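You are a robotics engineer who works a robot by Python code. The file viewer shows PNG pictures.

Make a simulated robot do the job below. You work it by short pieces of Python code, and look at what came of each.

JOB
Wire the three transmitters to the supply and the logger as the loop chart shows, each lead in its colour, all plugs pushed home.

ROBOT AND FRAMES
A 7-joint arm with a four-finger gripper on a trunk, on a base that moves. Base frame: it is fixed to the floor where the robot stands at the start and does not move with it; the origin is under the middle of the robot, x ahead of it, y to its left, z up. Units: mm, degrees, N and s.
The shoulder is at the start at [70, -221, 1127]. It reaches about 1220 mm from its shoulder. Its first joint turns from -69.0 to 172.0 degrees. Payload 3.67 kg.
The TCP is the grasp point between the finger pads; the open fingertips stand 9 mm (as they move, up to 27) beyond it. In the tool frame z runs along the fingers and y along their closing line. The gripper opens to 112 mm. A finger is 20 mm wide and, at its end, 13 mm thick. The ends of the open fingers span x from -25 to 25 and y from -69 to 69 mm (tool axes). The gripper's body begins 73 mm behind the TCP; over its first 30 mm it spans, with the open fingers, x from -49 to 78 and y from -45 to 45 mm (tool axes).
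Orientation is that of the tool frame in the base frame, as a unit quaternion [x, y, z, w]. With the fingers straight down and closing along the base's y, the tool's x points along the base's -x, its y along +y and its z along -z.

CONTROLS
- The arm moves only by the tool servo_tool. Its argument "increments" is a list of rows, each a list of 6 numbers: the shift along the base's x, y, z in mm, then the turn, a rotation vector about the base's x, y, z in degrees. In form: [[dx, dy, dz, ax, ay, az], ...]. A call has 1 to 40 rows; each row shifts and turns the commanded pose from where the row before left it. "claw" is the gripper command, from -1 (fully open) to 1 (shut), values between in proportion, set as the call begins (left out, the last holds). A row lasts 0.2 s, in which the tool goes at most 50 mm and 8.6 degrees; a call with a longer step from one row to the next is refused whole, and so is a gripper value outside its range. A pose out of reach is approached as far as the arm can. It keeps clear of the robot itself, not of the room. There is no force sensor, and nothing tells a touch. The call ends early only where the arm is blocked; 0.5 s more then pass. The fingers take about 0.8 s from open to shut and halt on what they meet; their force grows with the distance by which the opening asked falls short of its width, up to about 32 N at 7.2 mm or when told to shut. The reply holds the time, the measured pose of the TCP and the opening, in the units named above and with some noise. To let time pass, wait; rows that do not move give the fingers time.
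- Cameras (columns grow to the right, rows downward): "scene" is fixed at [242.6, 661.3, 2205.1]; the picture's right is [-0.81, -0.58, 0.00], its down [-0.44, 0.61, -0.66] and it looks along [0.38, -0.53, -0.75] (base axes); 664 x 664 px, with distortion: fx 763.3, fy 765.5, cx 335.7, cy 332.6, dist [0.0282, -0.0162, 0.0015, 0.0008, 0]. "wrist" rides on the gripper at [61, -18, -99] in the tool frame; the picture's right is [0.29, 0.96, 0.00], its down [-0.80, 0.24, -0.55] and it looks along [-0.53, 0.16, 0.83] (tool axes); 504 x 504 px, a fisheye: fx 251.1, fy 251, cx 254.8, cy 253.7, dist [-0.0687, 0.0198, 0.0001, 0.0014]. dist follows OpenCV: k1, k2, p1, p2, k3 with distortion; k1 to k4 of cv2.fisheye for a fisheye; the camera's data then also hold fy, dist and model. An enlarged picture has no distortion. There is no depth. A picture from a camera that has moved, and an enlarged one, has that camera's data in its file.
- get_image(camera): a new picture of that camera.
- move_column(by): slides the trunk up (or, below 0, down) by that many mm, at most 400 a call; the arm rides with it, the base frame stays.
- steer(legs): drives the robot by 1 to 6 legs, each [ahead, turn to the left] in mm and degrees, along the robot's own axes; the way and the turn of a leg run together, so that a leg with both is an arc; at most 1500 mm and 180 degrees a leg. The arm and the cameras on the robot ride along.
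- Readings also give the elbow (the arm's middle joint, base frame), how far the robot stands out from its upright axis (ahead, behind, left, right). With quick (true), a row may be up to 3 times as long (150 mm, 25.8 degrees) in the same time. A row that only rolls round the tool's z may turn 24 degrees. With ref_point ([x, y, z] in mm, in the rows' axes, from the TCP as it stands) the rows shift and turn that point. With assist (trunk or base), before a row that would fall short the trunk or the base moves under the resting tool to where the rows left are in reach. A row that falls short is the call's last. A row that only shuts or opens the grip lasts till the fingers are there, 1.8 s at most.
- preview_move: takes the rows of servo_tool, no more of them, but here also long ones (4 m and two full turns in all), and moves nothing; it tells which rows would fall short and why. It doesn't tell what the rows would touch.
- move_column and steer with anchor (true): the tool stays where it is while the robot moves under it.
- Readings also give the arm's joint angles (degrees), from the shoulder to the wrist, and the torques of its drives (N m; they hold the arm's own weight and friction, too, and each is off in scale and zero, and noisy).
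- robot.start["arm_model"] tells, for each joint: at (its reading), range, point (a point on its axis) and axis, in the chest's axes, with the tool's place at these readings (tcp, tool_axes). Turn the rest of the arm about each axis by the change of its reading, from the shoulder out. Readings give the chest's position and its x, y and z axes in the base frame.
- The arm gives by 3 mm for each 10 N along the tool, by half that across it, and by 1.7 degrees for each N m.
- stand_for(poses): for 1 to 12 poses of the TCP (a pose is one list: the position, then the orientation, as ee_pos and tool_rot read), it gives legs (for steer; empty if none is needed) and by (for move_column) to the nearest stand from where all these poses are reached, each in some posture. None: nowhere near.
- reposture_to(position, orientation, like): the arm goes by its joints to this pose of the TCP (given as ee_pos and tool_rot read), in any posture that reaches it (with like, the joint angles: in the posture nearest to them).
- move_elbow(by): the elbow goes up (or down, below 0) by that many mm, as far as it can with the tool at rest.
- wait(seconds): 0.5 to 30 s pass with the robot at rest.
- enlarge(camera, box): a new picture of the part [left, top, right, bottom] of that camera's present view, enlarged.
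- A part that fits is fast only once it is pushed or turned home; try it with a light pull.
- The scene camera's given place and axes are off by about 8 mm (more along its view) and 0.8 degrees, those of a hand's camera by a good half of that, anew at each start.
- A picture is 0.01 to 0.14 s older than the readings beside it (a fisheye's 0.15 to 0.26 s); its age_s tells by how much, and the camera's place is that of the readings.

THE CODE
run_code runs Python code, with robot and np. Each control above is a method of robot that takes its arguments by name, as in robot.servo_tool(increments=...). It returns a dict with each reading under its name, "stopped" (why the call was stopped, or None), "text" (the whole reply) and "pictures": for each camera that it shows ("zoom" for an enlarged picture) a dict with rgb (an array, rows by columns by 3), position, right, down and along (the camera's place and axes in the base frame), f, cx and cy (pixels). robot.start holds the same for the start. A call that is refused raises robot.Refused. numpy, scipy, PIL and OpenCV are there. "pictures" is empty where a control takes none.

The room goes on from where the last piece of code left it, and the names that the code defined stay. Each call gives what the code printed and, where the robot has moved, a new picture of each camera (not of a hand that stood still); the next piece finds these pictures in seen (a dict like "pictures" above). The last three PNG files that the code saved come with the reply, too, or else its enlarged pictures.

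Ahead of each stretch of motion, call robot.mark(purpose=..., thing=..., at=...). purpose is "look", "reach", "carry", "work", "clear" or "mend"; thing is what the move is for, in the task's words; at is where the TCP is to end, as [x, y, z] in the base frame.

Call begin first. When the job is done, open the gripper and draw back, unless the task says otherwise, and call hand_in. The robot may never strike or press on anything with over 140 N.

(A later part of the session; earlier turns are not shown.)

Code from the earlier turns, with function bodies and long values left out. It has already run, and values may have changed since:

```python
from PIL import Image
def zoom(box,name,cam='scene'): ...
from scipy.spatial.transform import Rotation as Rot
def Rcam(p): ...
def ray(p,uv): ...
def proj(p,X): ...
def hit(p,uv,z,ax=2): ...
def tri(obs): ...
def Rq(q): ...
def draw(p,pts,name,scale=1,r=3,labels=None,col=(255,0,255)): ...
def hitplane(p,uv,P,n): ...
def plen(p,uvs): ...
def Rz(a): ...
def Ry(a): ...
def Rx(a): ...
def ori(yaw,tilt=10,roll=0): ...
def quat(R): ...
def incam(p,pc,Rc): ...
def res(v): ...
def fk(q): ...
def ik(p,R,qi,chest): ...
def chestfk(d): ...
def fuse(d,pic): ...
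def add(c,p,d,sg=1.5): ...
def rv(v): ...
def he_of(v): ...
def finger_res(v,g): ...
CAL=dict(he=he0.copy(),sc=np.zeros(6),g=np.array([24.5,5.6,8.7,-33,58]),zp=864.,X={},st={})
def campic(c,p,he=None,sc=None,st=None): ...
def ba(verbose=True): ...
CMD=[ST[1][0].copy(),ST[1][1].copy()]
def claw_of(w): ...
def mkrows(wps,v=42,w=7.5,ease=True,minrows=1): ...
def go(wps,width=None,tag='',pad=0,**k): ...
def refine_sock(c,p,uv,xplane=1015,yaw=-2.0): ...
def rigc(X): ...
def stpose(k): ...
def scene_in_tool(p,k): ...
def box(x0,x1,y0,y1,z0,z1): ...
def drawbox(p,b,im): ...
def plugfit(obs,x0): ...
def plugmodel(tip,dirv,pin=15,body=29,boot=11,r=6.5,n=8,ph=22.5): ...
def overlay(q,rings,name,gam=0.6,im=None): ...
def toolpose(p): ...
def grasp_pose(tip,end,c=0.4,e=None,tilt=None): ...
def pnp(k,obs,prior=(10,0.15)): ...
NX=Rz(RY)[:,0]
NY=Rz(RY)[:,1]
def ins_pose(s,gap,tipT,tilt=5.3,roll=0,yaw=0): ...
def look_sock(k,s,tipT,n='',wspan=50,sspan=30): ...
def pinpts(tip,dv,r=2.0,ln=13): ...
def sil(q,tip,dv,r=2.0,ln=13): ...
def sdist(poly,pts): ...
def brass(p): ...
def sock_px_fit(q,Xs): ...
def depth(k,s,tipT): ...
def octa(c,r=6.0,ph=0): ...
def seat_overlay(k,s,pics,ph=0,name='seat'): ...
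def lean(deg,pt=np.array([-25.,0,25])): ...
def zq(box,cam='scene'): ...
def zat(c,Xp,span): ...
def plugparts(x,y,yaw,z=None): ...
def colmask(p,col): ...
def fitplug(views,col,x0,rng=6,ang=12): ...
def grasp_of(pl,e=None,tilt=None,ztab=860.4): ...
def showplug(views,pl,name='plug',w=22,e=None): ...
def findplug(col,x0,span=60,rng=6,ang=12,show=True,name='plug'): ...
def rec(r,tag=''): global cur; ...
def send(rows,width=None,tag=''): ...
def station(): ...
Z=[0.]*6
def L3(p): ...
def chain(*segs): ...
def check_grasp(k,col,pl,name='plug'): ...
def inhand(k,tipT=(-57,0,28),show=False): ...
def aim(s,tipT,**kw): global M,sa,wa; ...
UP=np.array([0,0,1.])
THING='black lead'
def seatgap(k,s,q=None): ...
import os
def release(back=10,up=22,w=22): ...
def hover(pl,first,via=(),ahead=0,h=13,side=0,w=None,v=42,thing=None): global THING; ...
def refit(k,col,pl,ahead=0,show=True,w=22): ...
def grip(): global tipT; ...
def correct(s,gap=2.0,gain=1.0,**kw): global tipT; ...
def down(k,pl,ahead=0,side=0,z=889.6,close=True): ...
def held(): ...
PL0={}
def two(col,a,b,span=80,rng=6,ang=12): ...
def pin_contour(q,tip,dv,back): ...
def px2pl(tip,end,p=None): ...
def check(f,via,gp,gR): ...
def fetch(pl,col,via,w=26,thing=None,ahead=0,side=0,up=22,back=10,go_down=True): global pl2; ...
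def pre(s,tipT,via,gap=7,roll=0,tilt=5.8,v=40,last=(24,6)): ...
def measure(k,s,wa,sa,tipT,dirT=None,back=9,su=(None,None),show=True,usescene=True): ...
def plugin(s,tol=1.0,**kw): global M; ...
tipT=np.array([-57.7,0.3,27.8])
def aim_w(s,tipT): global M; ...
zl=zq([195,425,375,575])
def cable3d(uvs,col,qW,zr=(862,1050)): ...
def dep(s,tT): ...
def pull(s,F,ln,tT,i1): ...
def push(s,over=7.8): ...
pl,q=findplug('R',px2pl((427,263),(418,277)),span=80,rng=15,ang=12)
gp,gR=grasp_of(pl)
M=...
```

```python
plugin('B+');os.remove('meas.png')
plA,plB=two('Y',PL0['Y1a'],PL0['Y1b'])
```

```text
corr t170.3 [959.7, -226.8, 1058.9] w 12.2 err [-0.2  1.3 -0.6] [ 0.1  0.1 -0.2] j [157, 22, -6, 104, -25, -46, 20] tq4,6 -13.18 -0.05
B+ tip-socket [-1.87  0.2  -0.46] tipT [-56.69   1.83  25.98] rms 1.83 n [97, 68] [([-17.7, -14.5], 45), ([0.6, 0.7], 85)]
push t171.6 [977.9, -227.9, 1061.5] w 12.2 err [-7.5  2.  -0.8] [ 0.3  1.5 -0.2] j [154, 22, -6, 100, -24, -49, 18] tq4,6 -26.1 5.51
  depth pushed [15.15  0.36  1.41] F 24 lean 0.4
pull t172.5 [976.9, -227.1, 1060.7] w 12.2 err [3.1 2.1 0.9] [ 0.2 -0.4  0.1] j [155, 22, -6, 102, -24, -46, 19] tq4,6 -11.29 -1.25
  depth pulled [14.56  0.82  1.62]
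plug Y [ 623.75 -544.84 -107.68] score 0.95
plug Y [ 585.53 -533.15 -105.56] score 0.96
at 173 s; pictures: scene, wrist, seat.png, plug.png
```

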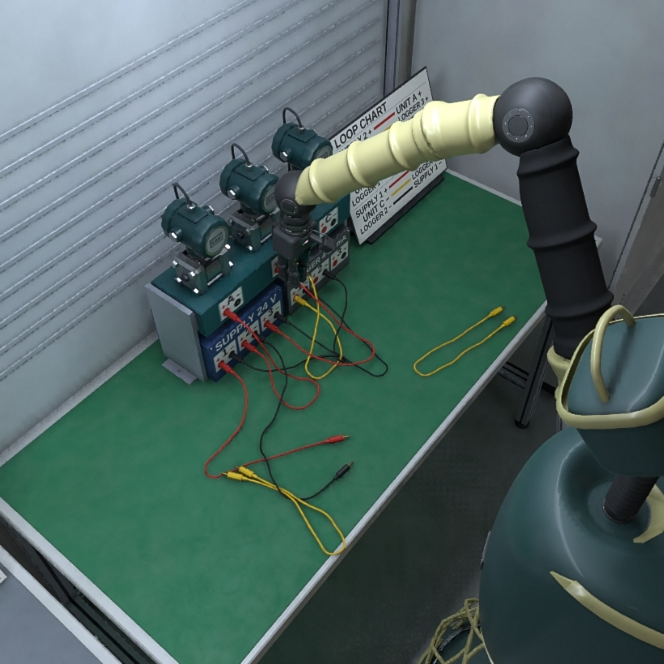

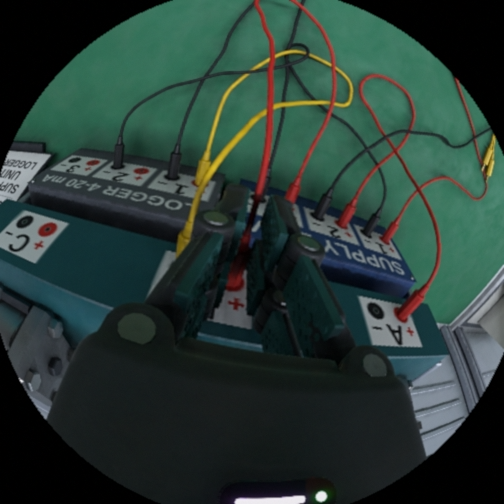

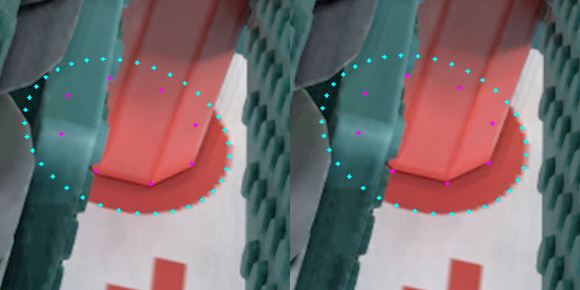

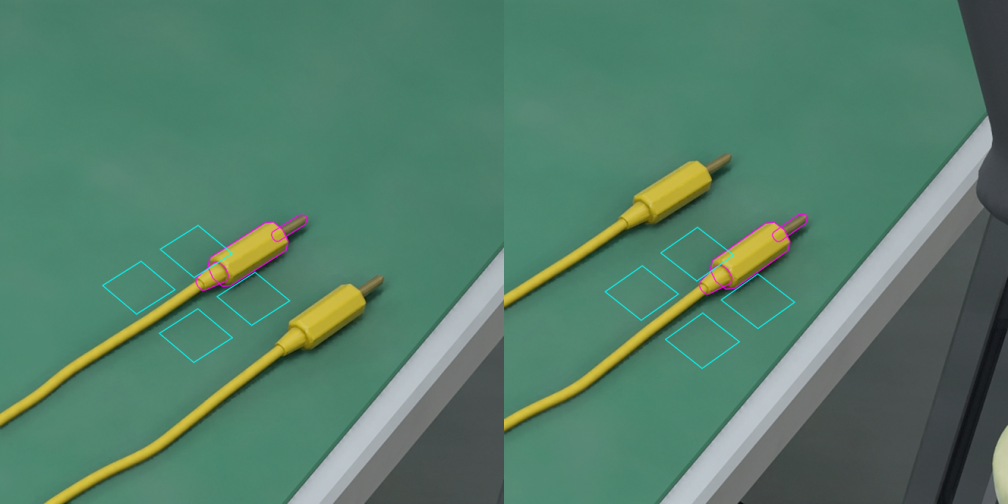

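```python
pl=plA;gp,gR=grasp_of(pl)
fetch(pl,'Y',[([880,-270,1090],ori(-22,5)),([740,-410,1020],ori(-70,5)),(gp+[18,18,55],None)],w=26,thing='yellow lead',up=28)
SBACK=6
M=pre('L2+',tipT,[(CMD[0]+[5,4,40],CMD[1]),([760,-440,985],ori(-65,5)),([885,-362,995],ori(-14,5.5)),([928,-349,962],None)],last=(15,14),v=42)
```

```text
open t173.6 [976.9, -228.3, 1060.6] w 21.7 err [1.1 1.  0.8] [-0.  -0.  -0.4] j [155, 22, -6, 101, -24, -47, 19] tq4,6 -12.97 0.09
hover t177.5 [631.7, -513.1, 906.5] w 26.0 err [-0.2  1.8  1. ] [ 0.2 -0.2 -0.2] j [160, 22, -54, 132, -2, -18, 68] tq4,6 -6.79 0.04
plug Y [ 622.22 -547.28 -107.63] score 0.99
down t178.4 [632.5, -515.1, 888.7] w 26.0 err [0.6 2.8 0.2] [ 0.2 -0.  -0.3] j [159, 23, -54, 131, -2, -16, 67] tq4,6 -6.6 -0.02
  tcp-grasp [2.16 0.05 0.71]
close t179.1 [632.1, -514.6, 888.2] w 12.2 err [0.2 3.3 0.3] [ 0.1  0.  -0.1] j [159, 23, -54, 131, -2, -16, 67] tq4,6 -6.31 -0.11
in hand [-56.03  -0.11  26.94] n 73 rms 3.5
preL2+ t183.1 [950.0, -350.1, 928.7] w 12.2 err [3.6 0.5 2.4] [ 0.3  0.2 -0.3] j [151, 33, -14, 105, -34, -36, 16] tq4,6 -10.83 -0.01
L2+ tip-socket [-5.6   0.95  2.15] tipT [-56.53   1.01  27.37] rms 0.78 n [75, 72] [([-14.3, -3.6], 40), ([0.2, 1.2], 78)]
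at 183 s; pictures: scene, wrist, meas.png
```

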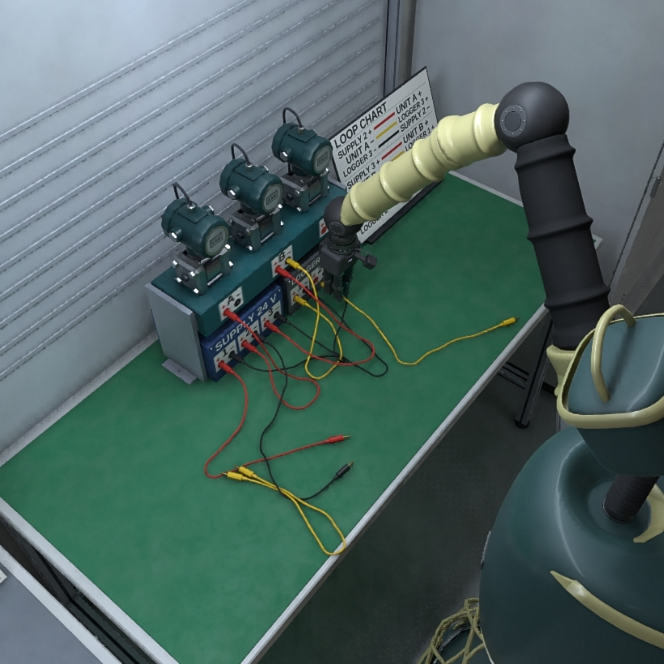

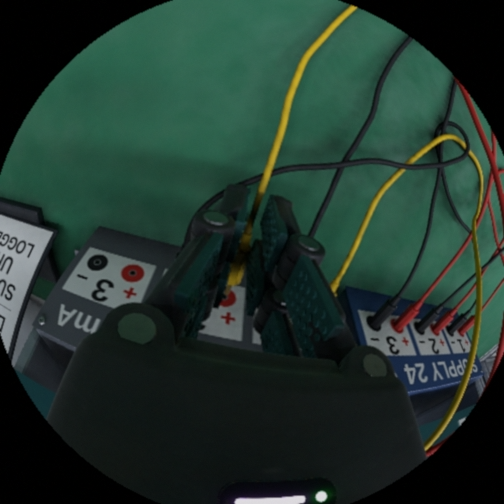

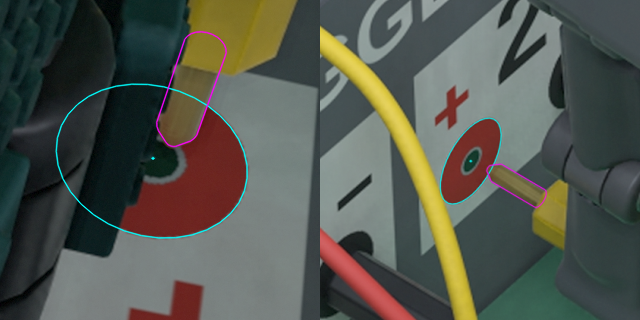

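```python
plugin('L2+');os.remove('meas.png')
plA,plB=two('Y',px2pl((96,233),(192,255),zl),px2pl((145,207),(228,249),zl),span=60)
```

```text
corr t184.0 [952.8, -350.5, 926.8] w 12.2 err [3.9 1.1 2.4] [ 0.3  0.2 -0.3] j [151, 33, -14, 105, -34, -36, 16] tq4,6 -10.6 -0.04
L2+ tip-socket [-3.19  0.23  0.21] tipT [-55.88   0.74  27.52] rms 1.56 n [80, 71] [([-11.8, 3.5], 45), ([0.2, 1.2], 75)]
push t185.3 [969.8, -351.9, 925.4] w 12.2 err [-5.6  1.6 -0.7] [ 0.2  1.2 -0.3] j [149, 33, -12, 102, -33, -37, 15] tq4,6 -20.23 4.07
  depth pushed [15.06 -0.23 -0.82] F 17 lean 1.3
pull t186.2 [969.7, -351.8, 925.2] w 12.2 err [2.8 1.2 1.2] [ 0.1 -0.4 -0.3] j [149, 33, -13, 102, -33, -36, 15] tq4,6 -7.46 -0.79
  depth pulled [15.5   0.36 -0.96]
plug Y [851.24 149.59  20.07] score 0.96
plug Y [839.06 128.93   5.21] score 0.96
at 186 s; pictures: scene, wrist, seat.png, plug.png
```

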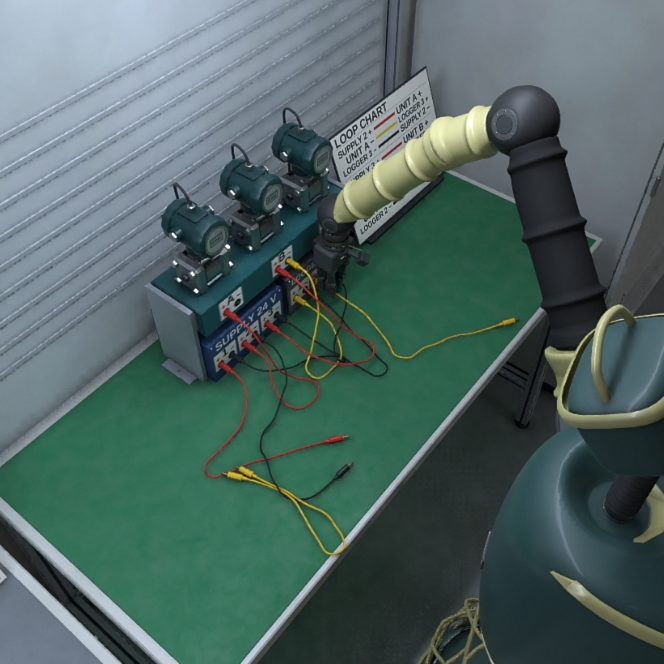

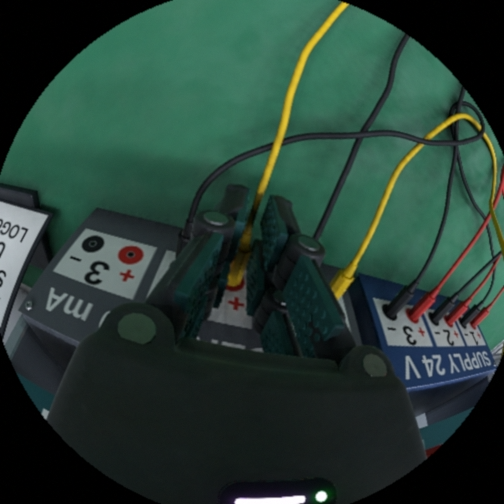

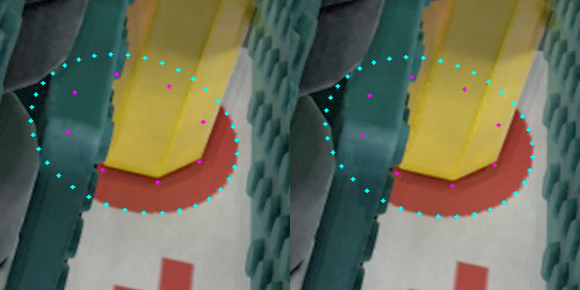

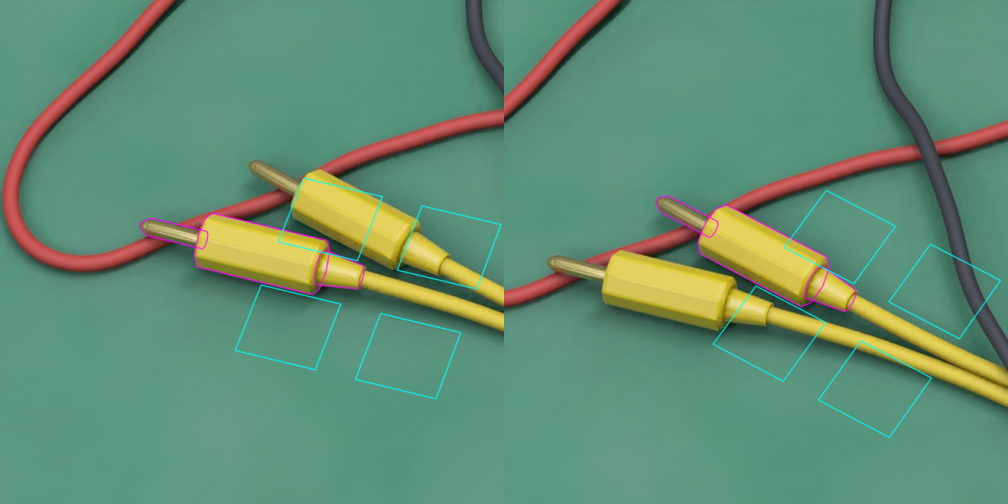

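```python
tT=M[3];robot.mark(purpose='work',thing=THING,at=L3(ins_pose('L2+',-16,tT)[0]))
send([lean(1.0)+np.r_[NX*6+UP*2.2,0,0,0],lean(0.6)+np.r_[NX*5.5+UP*2,0,0,0],Z,Z],tag='push')
k,d1=dep('L2+',tT);i1=seatgap(k,'L2+');F=np.hypot(cur['joint torques'][5],cur['joint torques'][4])/0.245;print(d1,F)
pull('L2+',F-2,1.6,tT,i1)
```

```text
push t187.1 [970.0, -351.9, 925.8] w 12.2 err [-7.7  1.8 -1.6] [ 0.1  1.5 -0.1] j [149, 33, -12, 102, -33, -37, 15] tq4,6 -23.01 5.27
[14.9   0.41 -0.73] 21.814789659694398
pull t188.0 [969.9, -351.8, 925.7] w 12.2 err [1.7 1.3 0.2] [-0.1 -0.  -0.3] j [149, 33, -13, 102, -33, -37, 15] tq4,6 -9.82 -0.04
  depth pulled [15.04  0.31 -0.45]
at 188 s; pictures: scene, wrist, seat.png
```

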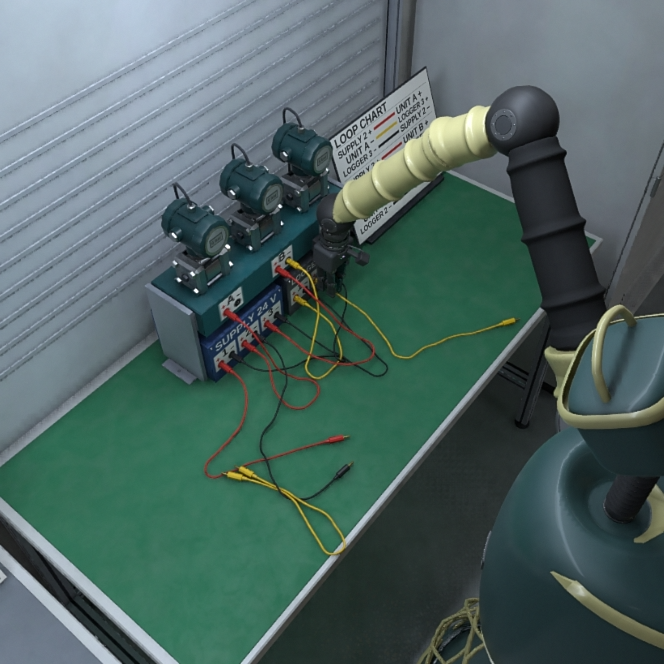

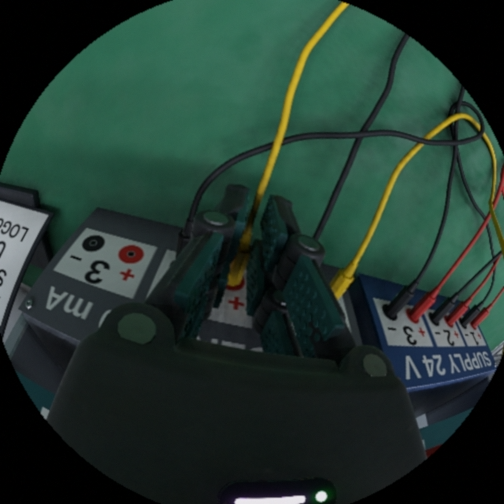

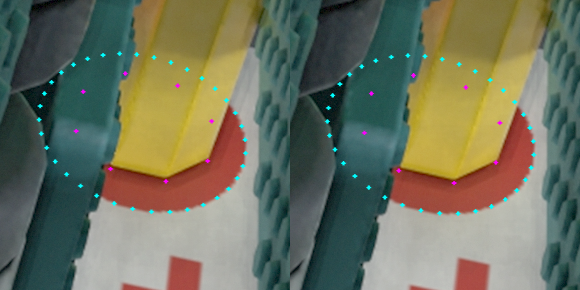

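```python
pl=plA;gp,gR=grasp_of(pl);dv=Rz(pl[2])[:,0];sv=Rz(pl[2])[:,1]
f=release(up=24);THING='yellow lead'
via=[([935,-348,1010],ori(-3,5.5)),([850,-270,1085],ori(2,5)),([835,-50,1075],ori(12,5)),(gp+dv*55+[0,-15,70],None)];check(f,via,gp,gR)
k=hover(pl,[f],via=via,w=17,h=16,ahead=58.5,side=1.5,v=46)
pl2=refit(k,'Y',pl,w=17);t,R=stpose(k);gp,gR=grasp_of(pl2);print(gR.T@(t-gp))
```

```text
open t188.6 [971.5, -353.5, 926.1] w 22.2 err [ 1.3 -0.3  0.6] [-0.   0.1 -0.3] j [149, 33, -12, 102, -33, -37, 15] tq4,6 -11.11 -0.03
hover t193.4 [875.9, 162.1, 908.1] w 17.2 err [1.5 2.2 2.6] [-0.1  0.1 -0.4] j [140, -4, 16, 106, -15, -31, 23] tq4,6 -10.8 0.02
plug Y [851.34 148.33  19.98] score 0.98
[-61.06   4.39 -13.51]
at 193 s; pictures: scene, wrist, plug.png
```

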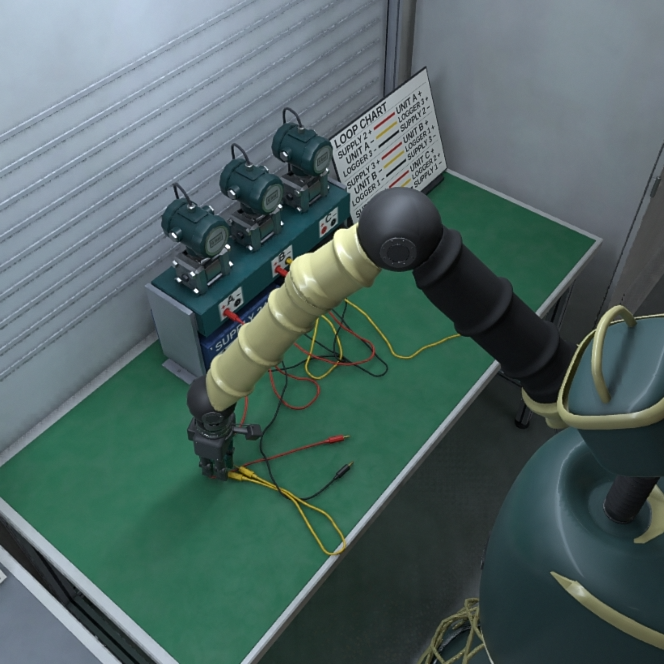

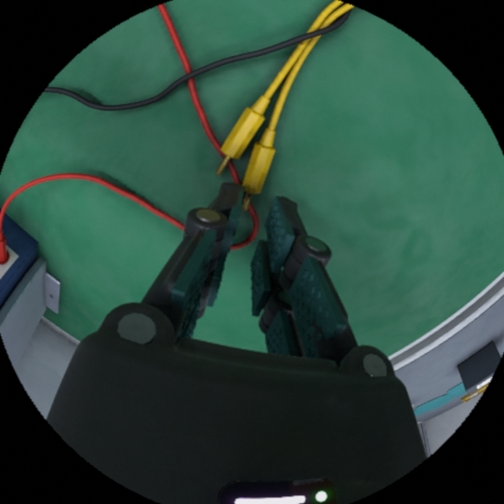

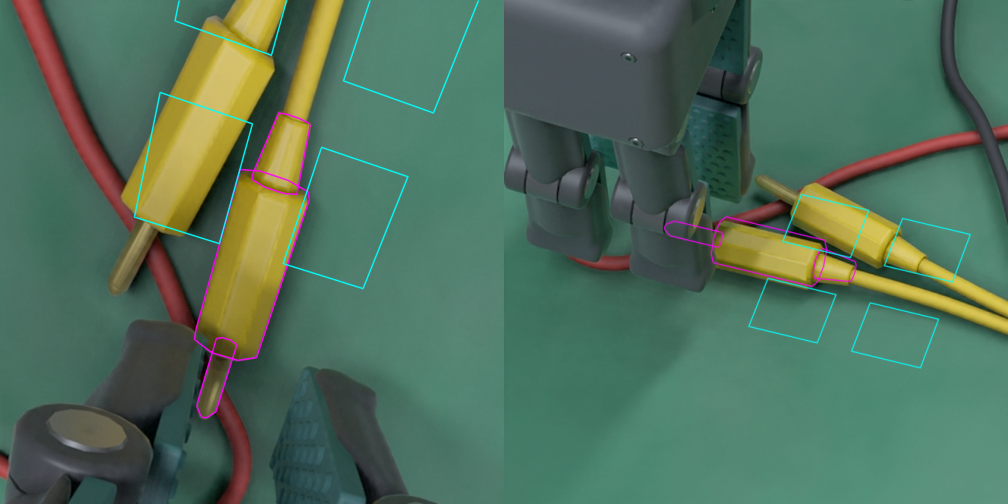

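```python
dv=Rz(pl2[2])[:,0];sv=Rz(pl2[2])[:,1];off=t-CMD[0]
tg=gp+dv*57.5+sv*1.2;tg[2]=894.2;d=tg-off-CMD[0]
robot.mark(purpose='reach',thing='yellow lead',at=L3(tg))
send([np.r_[d[0],d[1],d[2]*0.3,0,0,0],[0,0,d[2]*0.7,0,0,0],Z],tag='nose')
send([Z],width=7,tag='pinch');assert 10.5<cur['grip_width']<14
robot.mark(purpose='work',thing='yellow lead',at=L3(tg+sv*28-dv*6))
send([np.r_[sv*14-dv*3,0,0,3],np.r_[sv*14-dv*3,0,0,3],Z],tag='shift')
pl=np.r_[pl2[:2]+(sv*25-dv*6)[:2],pl2[2]+6];gp,gR=grasp_of(pl)
robot.mark(purpose='reach',thing='yellow lead',at=L3(gp))
send([Z],width=24,tag='open')
d=gp+UP*6-off-CMD[0];send([np.r_[d/2,0,0,0],np.r_[d/2,0,0,0],Z,Z,Z],tag='back')
k,_=station();c=[pl[0],pl[1],866.4];qw=campic(k,zat(k,c,130));pl2=fitplug([qw],'Y',pl,6,12);showplug([qw,campic('S',zat('S',c,70))],pl2,w=24)
```

```text
nose t194.4 [874.6, 157.1, 894.2] w 17.2 err [1.1 0.9 2.8] [-0.1  0.1 -0.4] j [139, -4, 15, 106, -15, -29, 23] tq4,6 -10.24 0.12
pinch t195.2 [874.5, 157.8, 893.1] w 12.4 err [1.  1.6 1.7] [-0.1  0.1 -0.4] j [139, -4, 15, 106, -16, -29, 23] tq4,6 -10.44 0.0
shift t196.0 [859.6, 183.7, 892.9] w 12.4 err [1.3 3.3 1.5] [-0.2  0.1 -0.3] j [139, -6, 18, 106, -17, -29, 20] tq4,6 -9.13 0.18
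open t196.7 [859.0, 181.8, 891.3] w 24.6 err [ 0.7  1.4 -0.1] [-0.   0.3 -0.3] j [139, -5, 18, 106, -17, -29, 20] tq4,6 -10.24 0.13
back t197.7 [808.6, 154.4, 895.8] w 24.6 err [1.6 0.6 3.1] [ 0.   0.1 -0.3] j [143, -5, 17, 115, -17, -24, 21] tq4,6 -9.63 -0.02
plug Y [836.05 171.2   41.78] score 0.97
at 198 s; pictures: scene, wrist, plug.png
```

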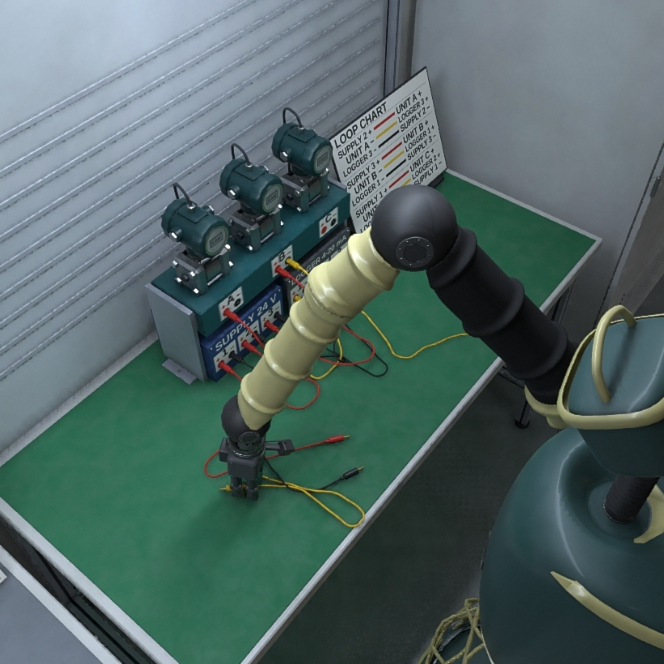

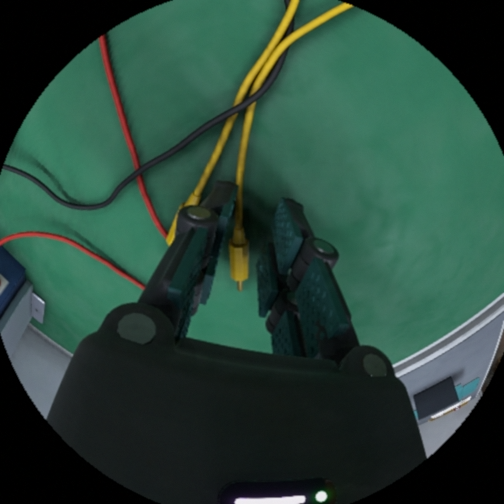

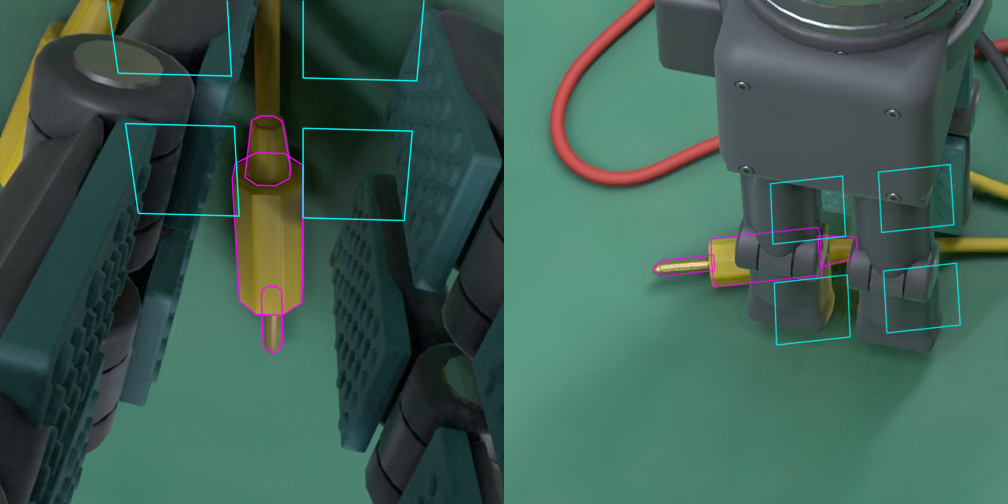

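```python
qw=campic(k,cur['W']);cb=hit(qw,[(172,238),(193,201),(205,177),(220,145),(232,118),(240,97)],864);ca=hit(qw,[(239,222),(240,180),(246,135),(252,100)],864)
for yw in(41.8,35,30):
    g,R_=grasp_of(np.r_[pl2[:2],yw]);print(yw,np.round(((cb-g)@Rz(yw))[:,:2]).tolist(),np.round(((ca-g)@Rz(yw))[:,:2]).tolist())
Image.fromarray(zq([150,70,310,230],'wrist')['rgb']).save('w.png')
```

```text
41.8 [[14.0, -45.0], [-13.0, -27.0], [-29.0, -19.0], [-47.0, -9.0], [-63.0, -3.0], [-74.0, 1.0]] [[1.0, 0.0], [-27.0, 1.0], [-53.0, 4.0], [-73.0, 7.0]]
35 [[19.0, -47.0], [-10.0, -32.0], [-26.0, -26.0], [-46.0, -19.0], [-62.0, -14.0], [-74.0, -11.0]] [[1.0, -3.0], [-26.0, -6.0], [-53.0, -6.0], [-73.0, -5.0]]
30 [[24.0, -48.0], [-7.0, -36.0], [-24.0, -31.0], [-44.0, -25.0], [-60.0, -22.0], [-72.0, -20.0]] [[2.0, -6.0], [-26.0, -11.0], [-52.0, -13.0], [-72.0, -14.0]]
at 198 s; pictures: w.png
```

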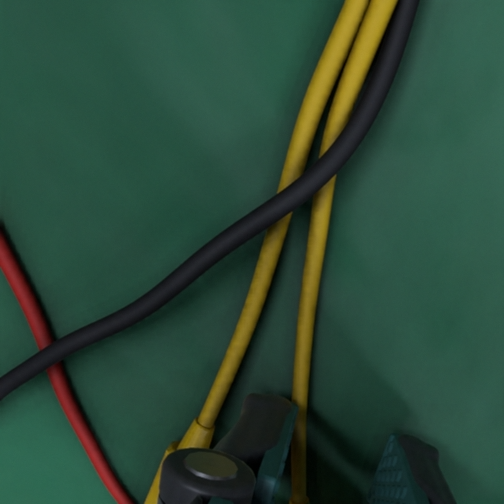

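```python
plg=np.r_[pl2[:2]+[0.6,-0.8],36.];gp,gR=grasp_of(plg);t,R=stpose(k);off=t-CMD[0]
d=gp+UP*5.5-off-CMD[0];d[2]=0;rot=np.degrees(Rot.from_matrix(gR@CMD[1].T).as_rotvec())
send([np.r_[d/2,rot/2],np.r_[d/2,rot/2],[0,0,889.5-t[2],0,0,0],Z],width=20,tag='down');assert cur['ee_pos'][2]<891.6
grip();held()
SBACK=3
M=pre('A-',tipT,[(CMD[0]+[18,6,24],CMD[1]),([895,140,950],ori(18,5)),([890,20,1075],ori(3,5)),([890,-75,1098],None),([918,-99,1080],None)],last=(18,8),v=40)
```

```text
down t198.6 [811.3, 151.1, 888.2] w 20.3 err [1.2 0.7 1.7] [-0.1  0.  -0.1] j [142, -3, 18, 115, -21, -24, 14] tq4,6 -7.59 0.01
close t199.6 [810.8, 150.2, 889.2] w 11.9 err [ 0.7 -0.2  3.3] [-0.1  0.1  0.1] j [142, -3, 18, 115, -21, -24, 14] tq4,6 -7.73 0.3
in hand [-57.37  -0.32  26.76] n 71 rms 3.6
preA- t203.2 [960.5, -98.7, 1059.9] w 11.9 err [-0.2  0.8 -0.2] [-0.   0.1 -0.3] j [153, 11, -1, 104, -15, -44, 23] tq4,6 -13.61 0.09
A- tip-socket [-9.12  0.51  1.04] tipT [-57.04   0.53  26.39] rms 0.99 n [74, 46] [([-8.3, -0.2], 50), ([-0.2, 0.9], 89)]
at 203 s; pictures: scene, wrist, meas.png
```

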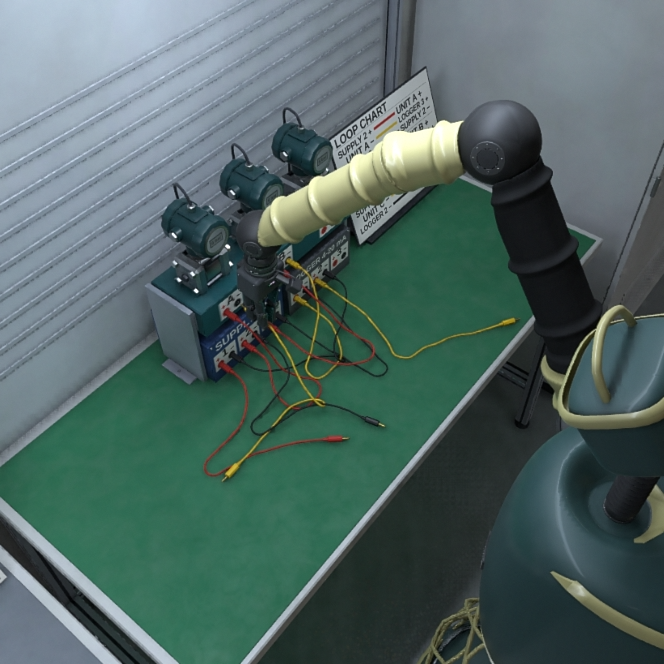

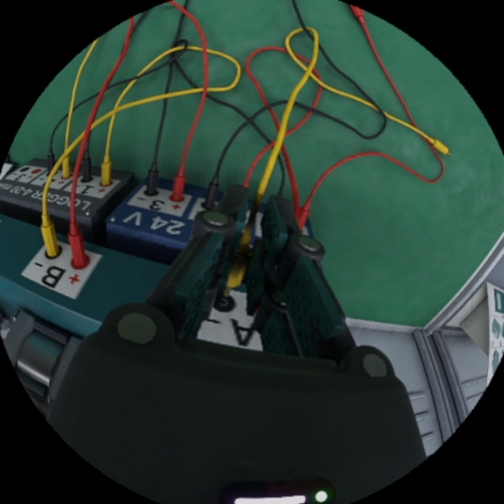

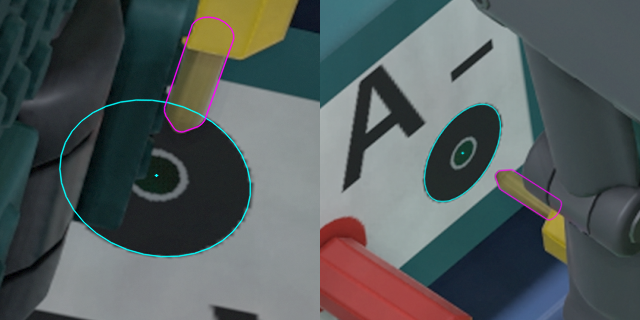

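```python
plugin('A-');os.remove('meas.png')
zl=zq([195,330,395,500]);Image.fromarray(zl['rgb']).save('left.png')
Image.fromarray(zq([230,5,470,215],'wrist')['rgb']).save('w.png')
```

```text
corr t204.1 [966.7, -99.6, 1059.2] w 11.9 err [-0.   0.7  0. ] [-0.   0.1 -0.3] j [152, 11, -1, 103, -15, -44, 22] tq4,6 -13.98 -0.01
A- tip-socket [-3.02  0.22  0.54] tipT [-57.5    0.7   25.42] rms 0.73 n [74, 48] [([-8.0, -11.1], 44), ([-0.2, 0.9], 83)]
push t205.4 [986.5, -101.2, 1060.9] w 11.9 err [-6.8  1.  -0. ] [ 0.2  1.7 -0.3] j [150, 12, 0, 98, -15, -48, 22] tq4,6 -26.92 5.7
  depth pushed [16.5  -0.53  1.1 ] F 24 lean 0.4
pull t206.3 [985.0, -101.0, 1058.5] w 11.9 err [3.4 0.5 0.1] [ 0.2 -0.5 -0.3] j [151, 12, -1, 100, -16, -45, 23] tq4,6 -9.85 -0.92
  depth pulled [16.    0.29  0.44]
at 206 s; pictures: scene, wrist, seat.png, left.png, w.png
```

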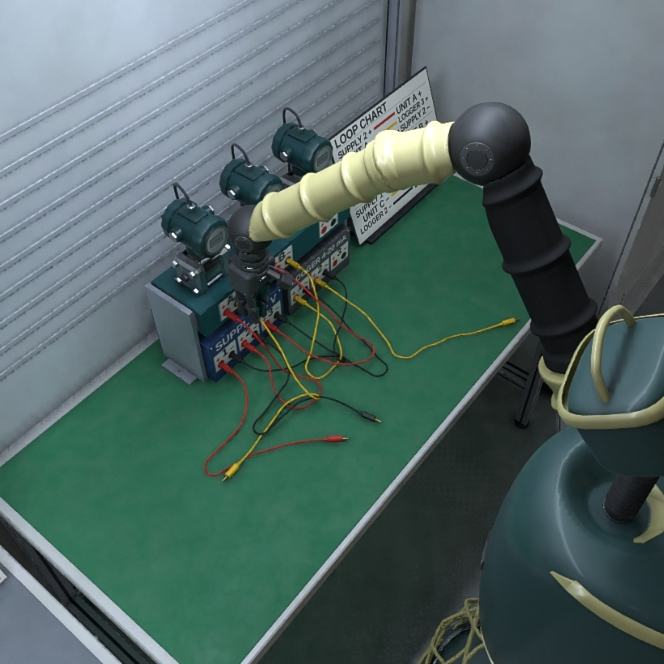

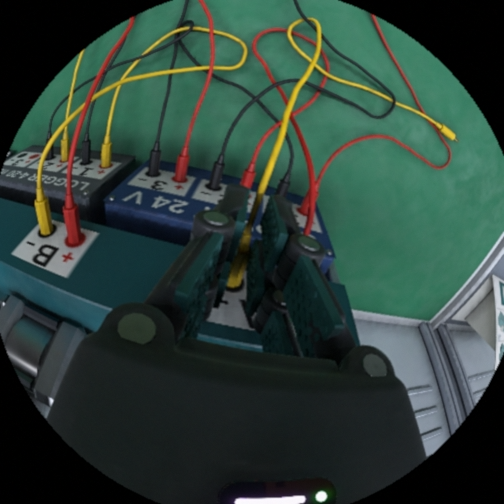

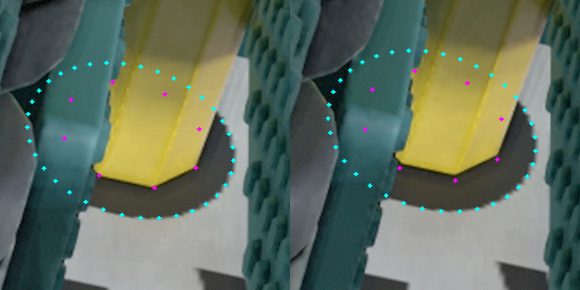

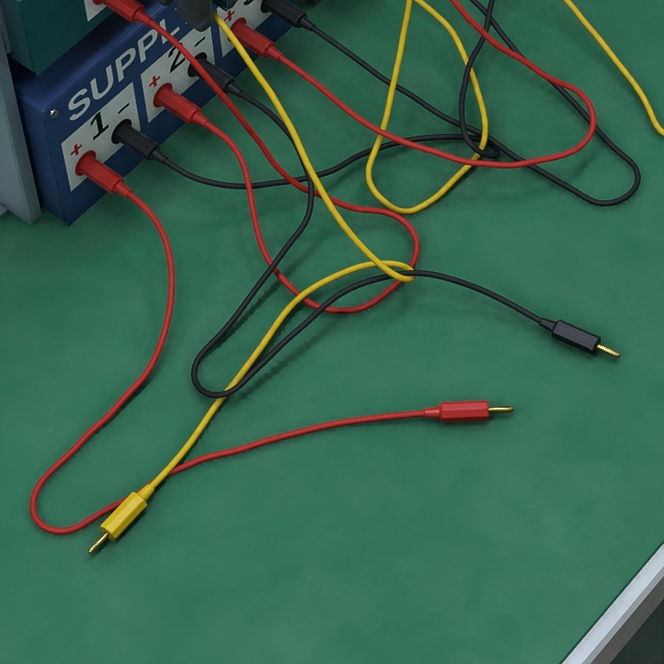

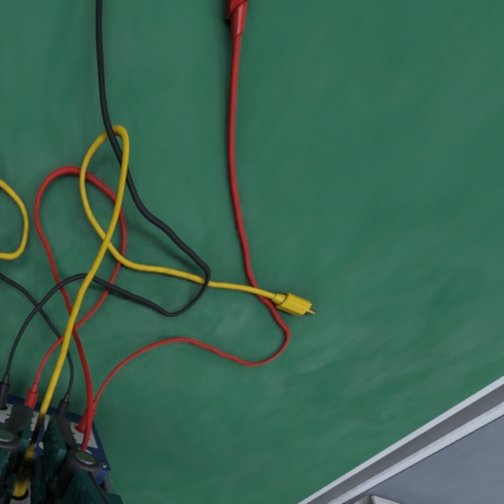

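```python
pl,q=findplug('K',px2pl((620,354),(540,320),zl),span=70,show=True)
if pl[2]>0: pl[2]-=360
gp,gR=grasp_of(pl);print(pl,gp)
f=(CMD[0]-NX*10+UP*28,CMD[1].copy())
via=[([880,-105,1100],ori(-35,5)),([770,-120,1050],ori(-105,5)),(gp+[8,2,60],ori(pl[2]+12,5))]
print(robot.preview_move(increments=mkrows([f]+[(np.array(a,float),b) for a,b in via]+[(gp+UP*15,gR),(gp,gR)],w=8.3,v=48).tolist())['text'])
Hh=np.array(cur['chest axes']).T;ch=np.array(cur['chest position'])
print(ik(Hh.T@(gp-ch),Hh.T@gR,np.array([150,-5,-12,128,20,-25,150.]),np.zeros(3)))
```

```text
plug K [ 706.09 -122.69 -173.75] score 0.51
[ 706.09 -122.69 -173.75] [ 737.6  -119.23  889.48]
every row is in reach
(array([148.32,  -5.1 , -12.07, 131.78,  25.82, -25.09, 156.49]), np.float64(0.0001614166113102841))
at 206 s; pictures: scene, wrist, plug.png
```

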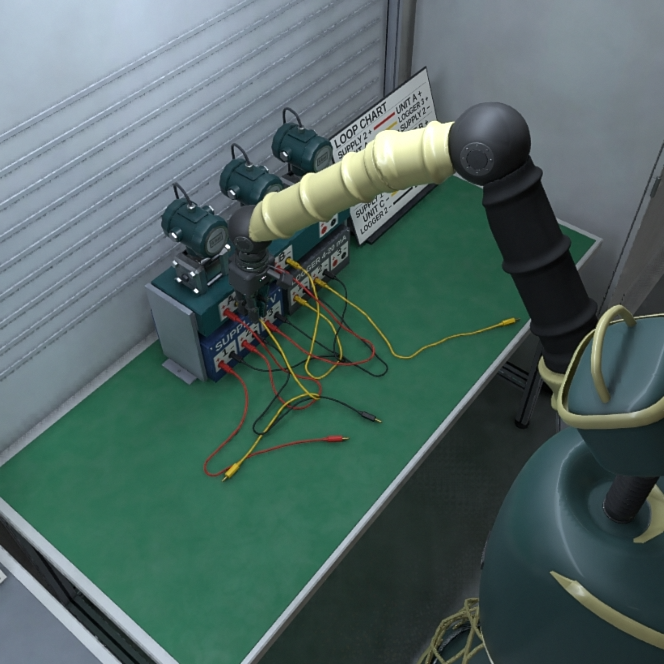

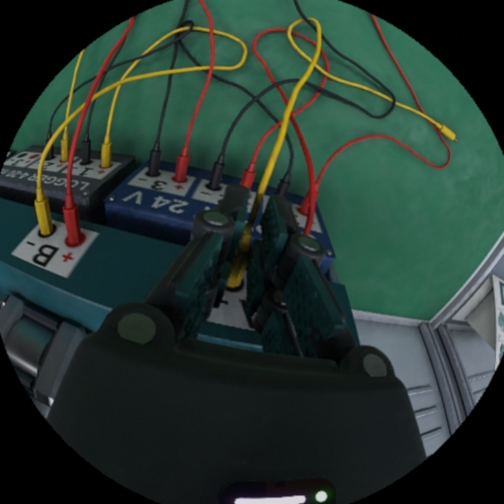

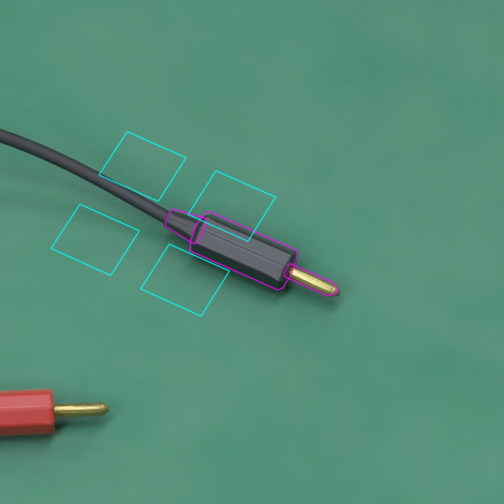

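```python
fetch(pl,'K',via,w=26,thing='black lead',up=28)
SBACK=6
M=pre('L3-',tipT,[(CMD[0]+[0,-4,38],CMD[1]),([745,-200,1000],ori(-125,5)),([790,-330,1030],ori(-62,5)),([875,-440,985],ori(-14,5.5))],last=(26,10),v=40)
```

```text
open t207.3 [984.9, -99.5, 1058.8] w 21.9 err [1.3 2.1 0.4] [-0.2 -0.2 -0.3] j [151, 12, -1, 100, -16, -46, 23] tq4,6 -13.81 0.01
hover t213.1 [738.5, -119.1, 905.1] w 26.0 err [ 2.4  0.4 -0.4] [ 0.   0.2 -0.1] j [148, -13, -17, 132, 39, -31, 144] tq4,6 -6.43 -0.3
plug K [ 704.81 -124.68 -171.97] score 0.43
down t213.8 [737.7, -120.8, 889.1] w 26.0 err [ 2.7 -0.2 -0.4] [ 0.1  0.2 -0.2] j [147, -11, -16, 132, 40, -29, 142] tq4,6 -6.22 -0.19
  tcp-grasp [1.45 0.76 0.38]
close t214.8 [735.5, -121.6, 890.0] w 12.1 err [ 0.5 -1.   1.1] [ 0.1  0.2 -0.2] j [147, -11, -16, 132, 40, -29, 142] tq4,6 -5.79 -0.1
in hand [-56.18   0.02  28.43] n 70 rms 5.1
preL3- t220.6 [938.8, -458.8, 928.6] w 12.2 err [-0.5 -0.3  0.8] [-0.   0.1 -0.2] j [157, 43, -19, 101, -42, -41, 12] tq4,6 -10.13 0.17
L3- tip-socket [-8.34 -0.99  1.26] tipT [-57.46   0.67  27.66] rms 1.17 n [75, 71] [([-11.3, -6.8], 48), ([0.5, 1.1], 90)]
at 221 s; pictures: scene, wrist, meas.png
```

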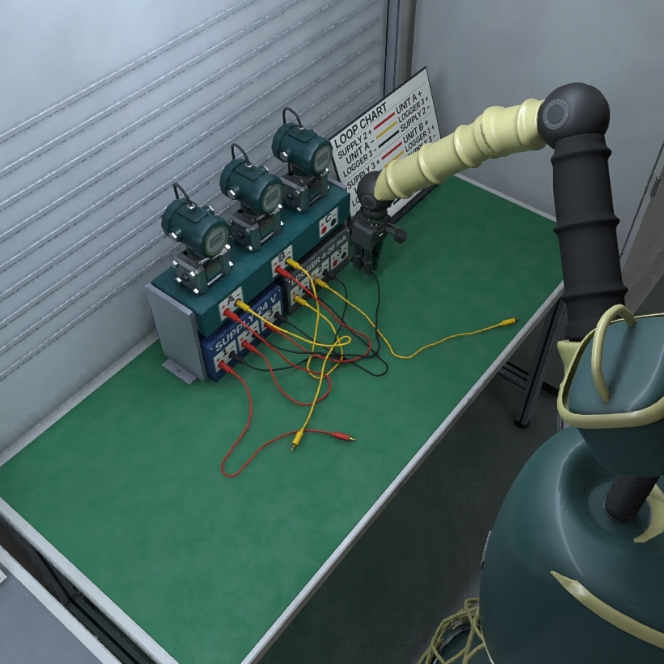

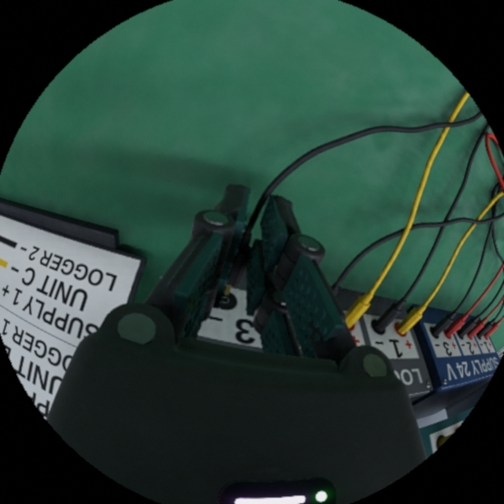

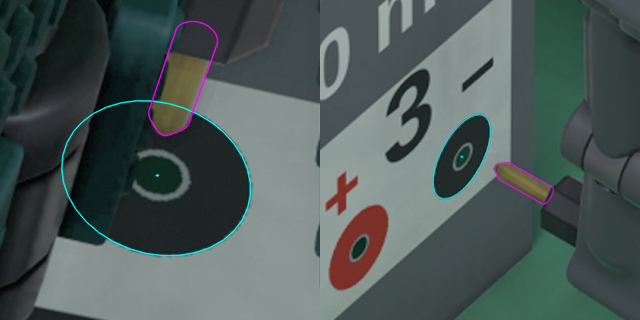

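```python
plugin('L3-');os.remove('meas.png')
zl=zq([230,290,410,470]);Image.fromarray(zl['rgb']).save('left.png')
pl,q=findplug('Y',px2pl((292,451),(302,429)),span=70,rng=12)
```

```text
corr t222.2 [945.5, -457.0, 927.2] w 12.2 err [0.8 0.9 0.5] [ 0.1  0.1 -0.2] j [156, 43, -18, 100, -42, -42, 12] tq4,6 -10.42 0.16
L3- tip-socket [-2.06  0.94  0.31] tipT [-56.7    0.18  27.72] rms 1.04 n [74, 72] [([-7.8, 0.3], 41), ([0.5, 1.1], 84)]
push t223.5 [964.2, -459.2, 927.4] w 12.1 err [-5.9  1.2 -1.1] [ 0.   1.4 -0.4] j [154, 43, -16, 97, -40, -43, 11] tq4,6 -21.02 5.49
  depth pushed [15.61 -0.45  0.4 ] F 22 lean 0.8
pull t224.7 [963.0, -458.8, 927.7] w 12.1 err [3.5 1.  1.5] [ 0.1 -0.4 -0.2] j [155, 44, -16, 98, -42, -42, 12] tq4,6 -8.13 -0.85
  depth pulled [16.06  0.19  0.85]
plug Y [798.13  10.86 102.5 ] score 0.90
at 225 s; pictures: scene, wrist, seat.png, left.png, plug.png
```

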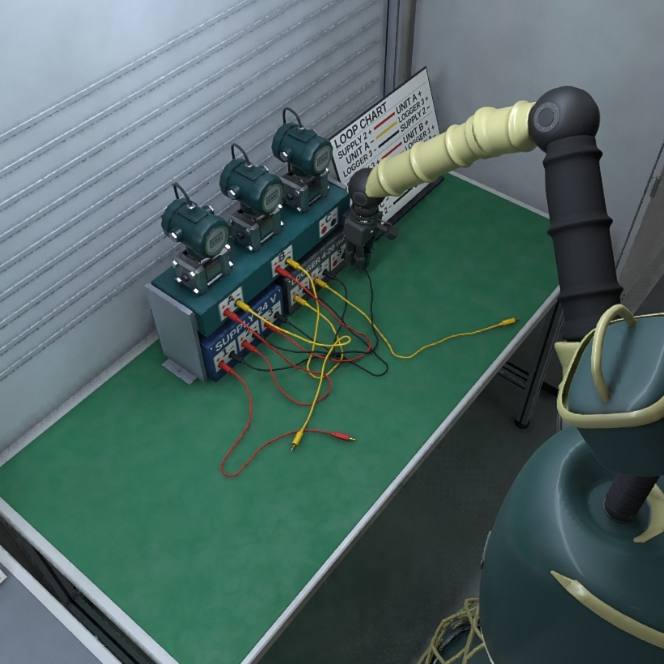

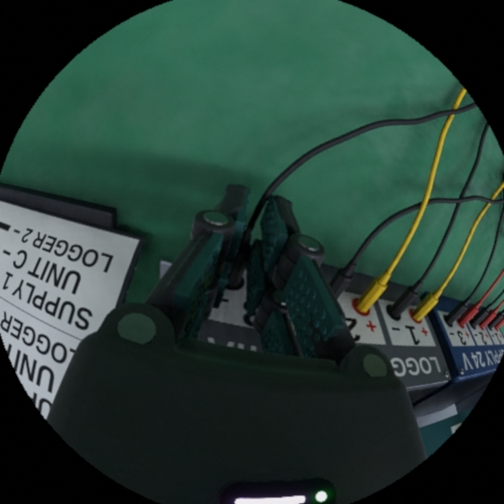

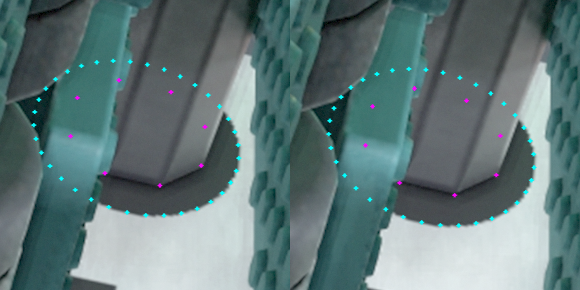

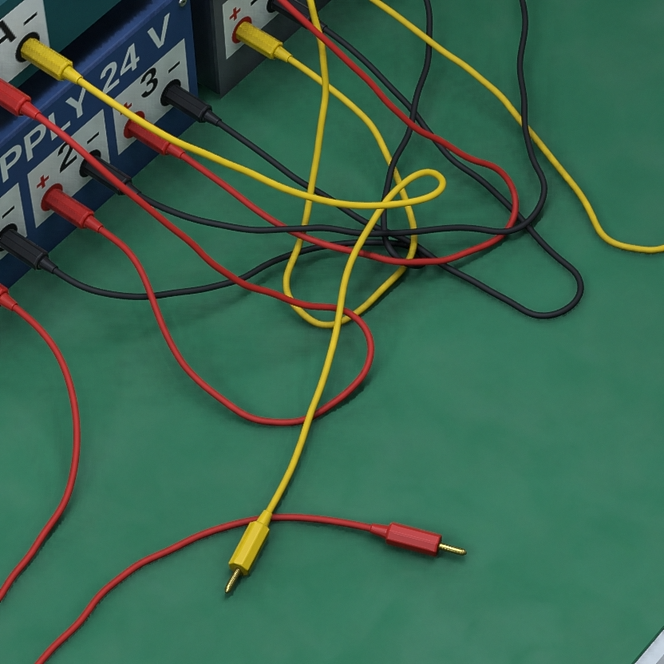

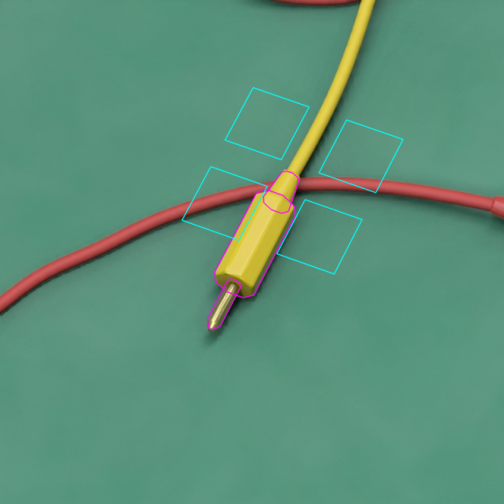

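```python
gp,gR=grasp_of(pl);dv=Rz(pl[2])[:,0]
via=[([915,-450,1005],ori(0,5.5)),([800,-330,1075],ori(35,5)),([775,-130,1070],ori(78,5)),(gp+dv*48+[0,0,70],None)]
k=fetch(pl,'Y',via,w=24,thing='yellow lead',ahead=54,up=24,go_down=False)
```

```text
open t225.8 [964.1, -460.3, 925.7] w 21.7 err [ 2.6 -0.4 -0.5] [ 0.4  0.2 -0.4] j [154, 44, -16, 97, -42, -43, 12] tq4,6 -10.65 0.05
hover t231.1 [793.0, 33.4, 906.6] w 24.1 err [1.2 1.1 1.1] [-0.1  0.1  0. ] j [147, 3, 8, 122, -4, -25, -79] tq4,6 -8.34 -0.1
plug Y [797.82  10.55 102.15] score 0.98
at 231 s; pictures: scene, wrist, plug.png
```

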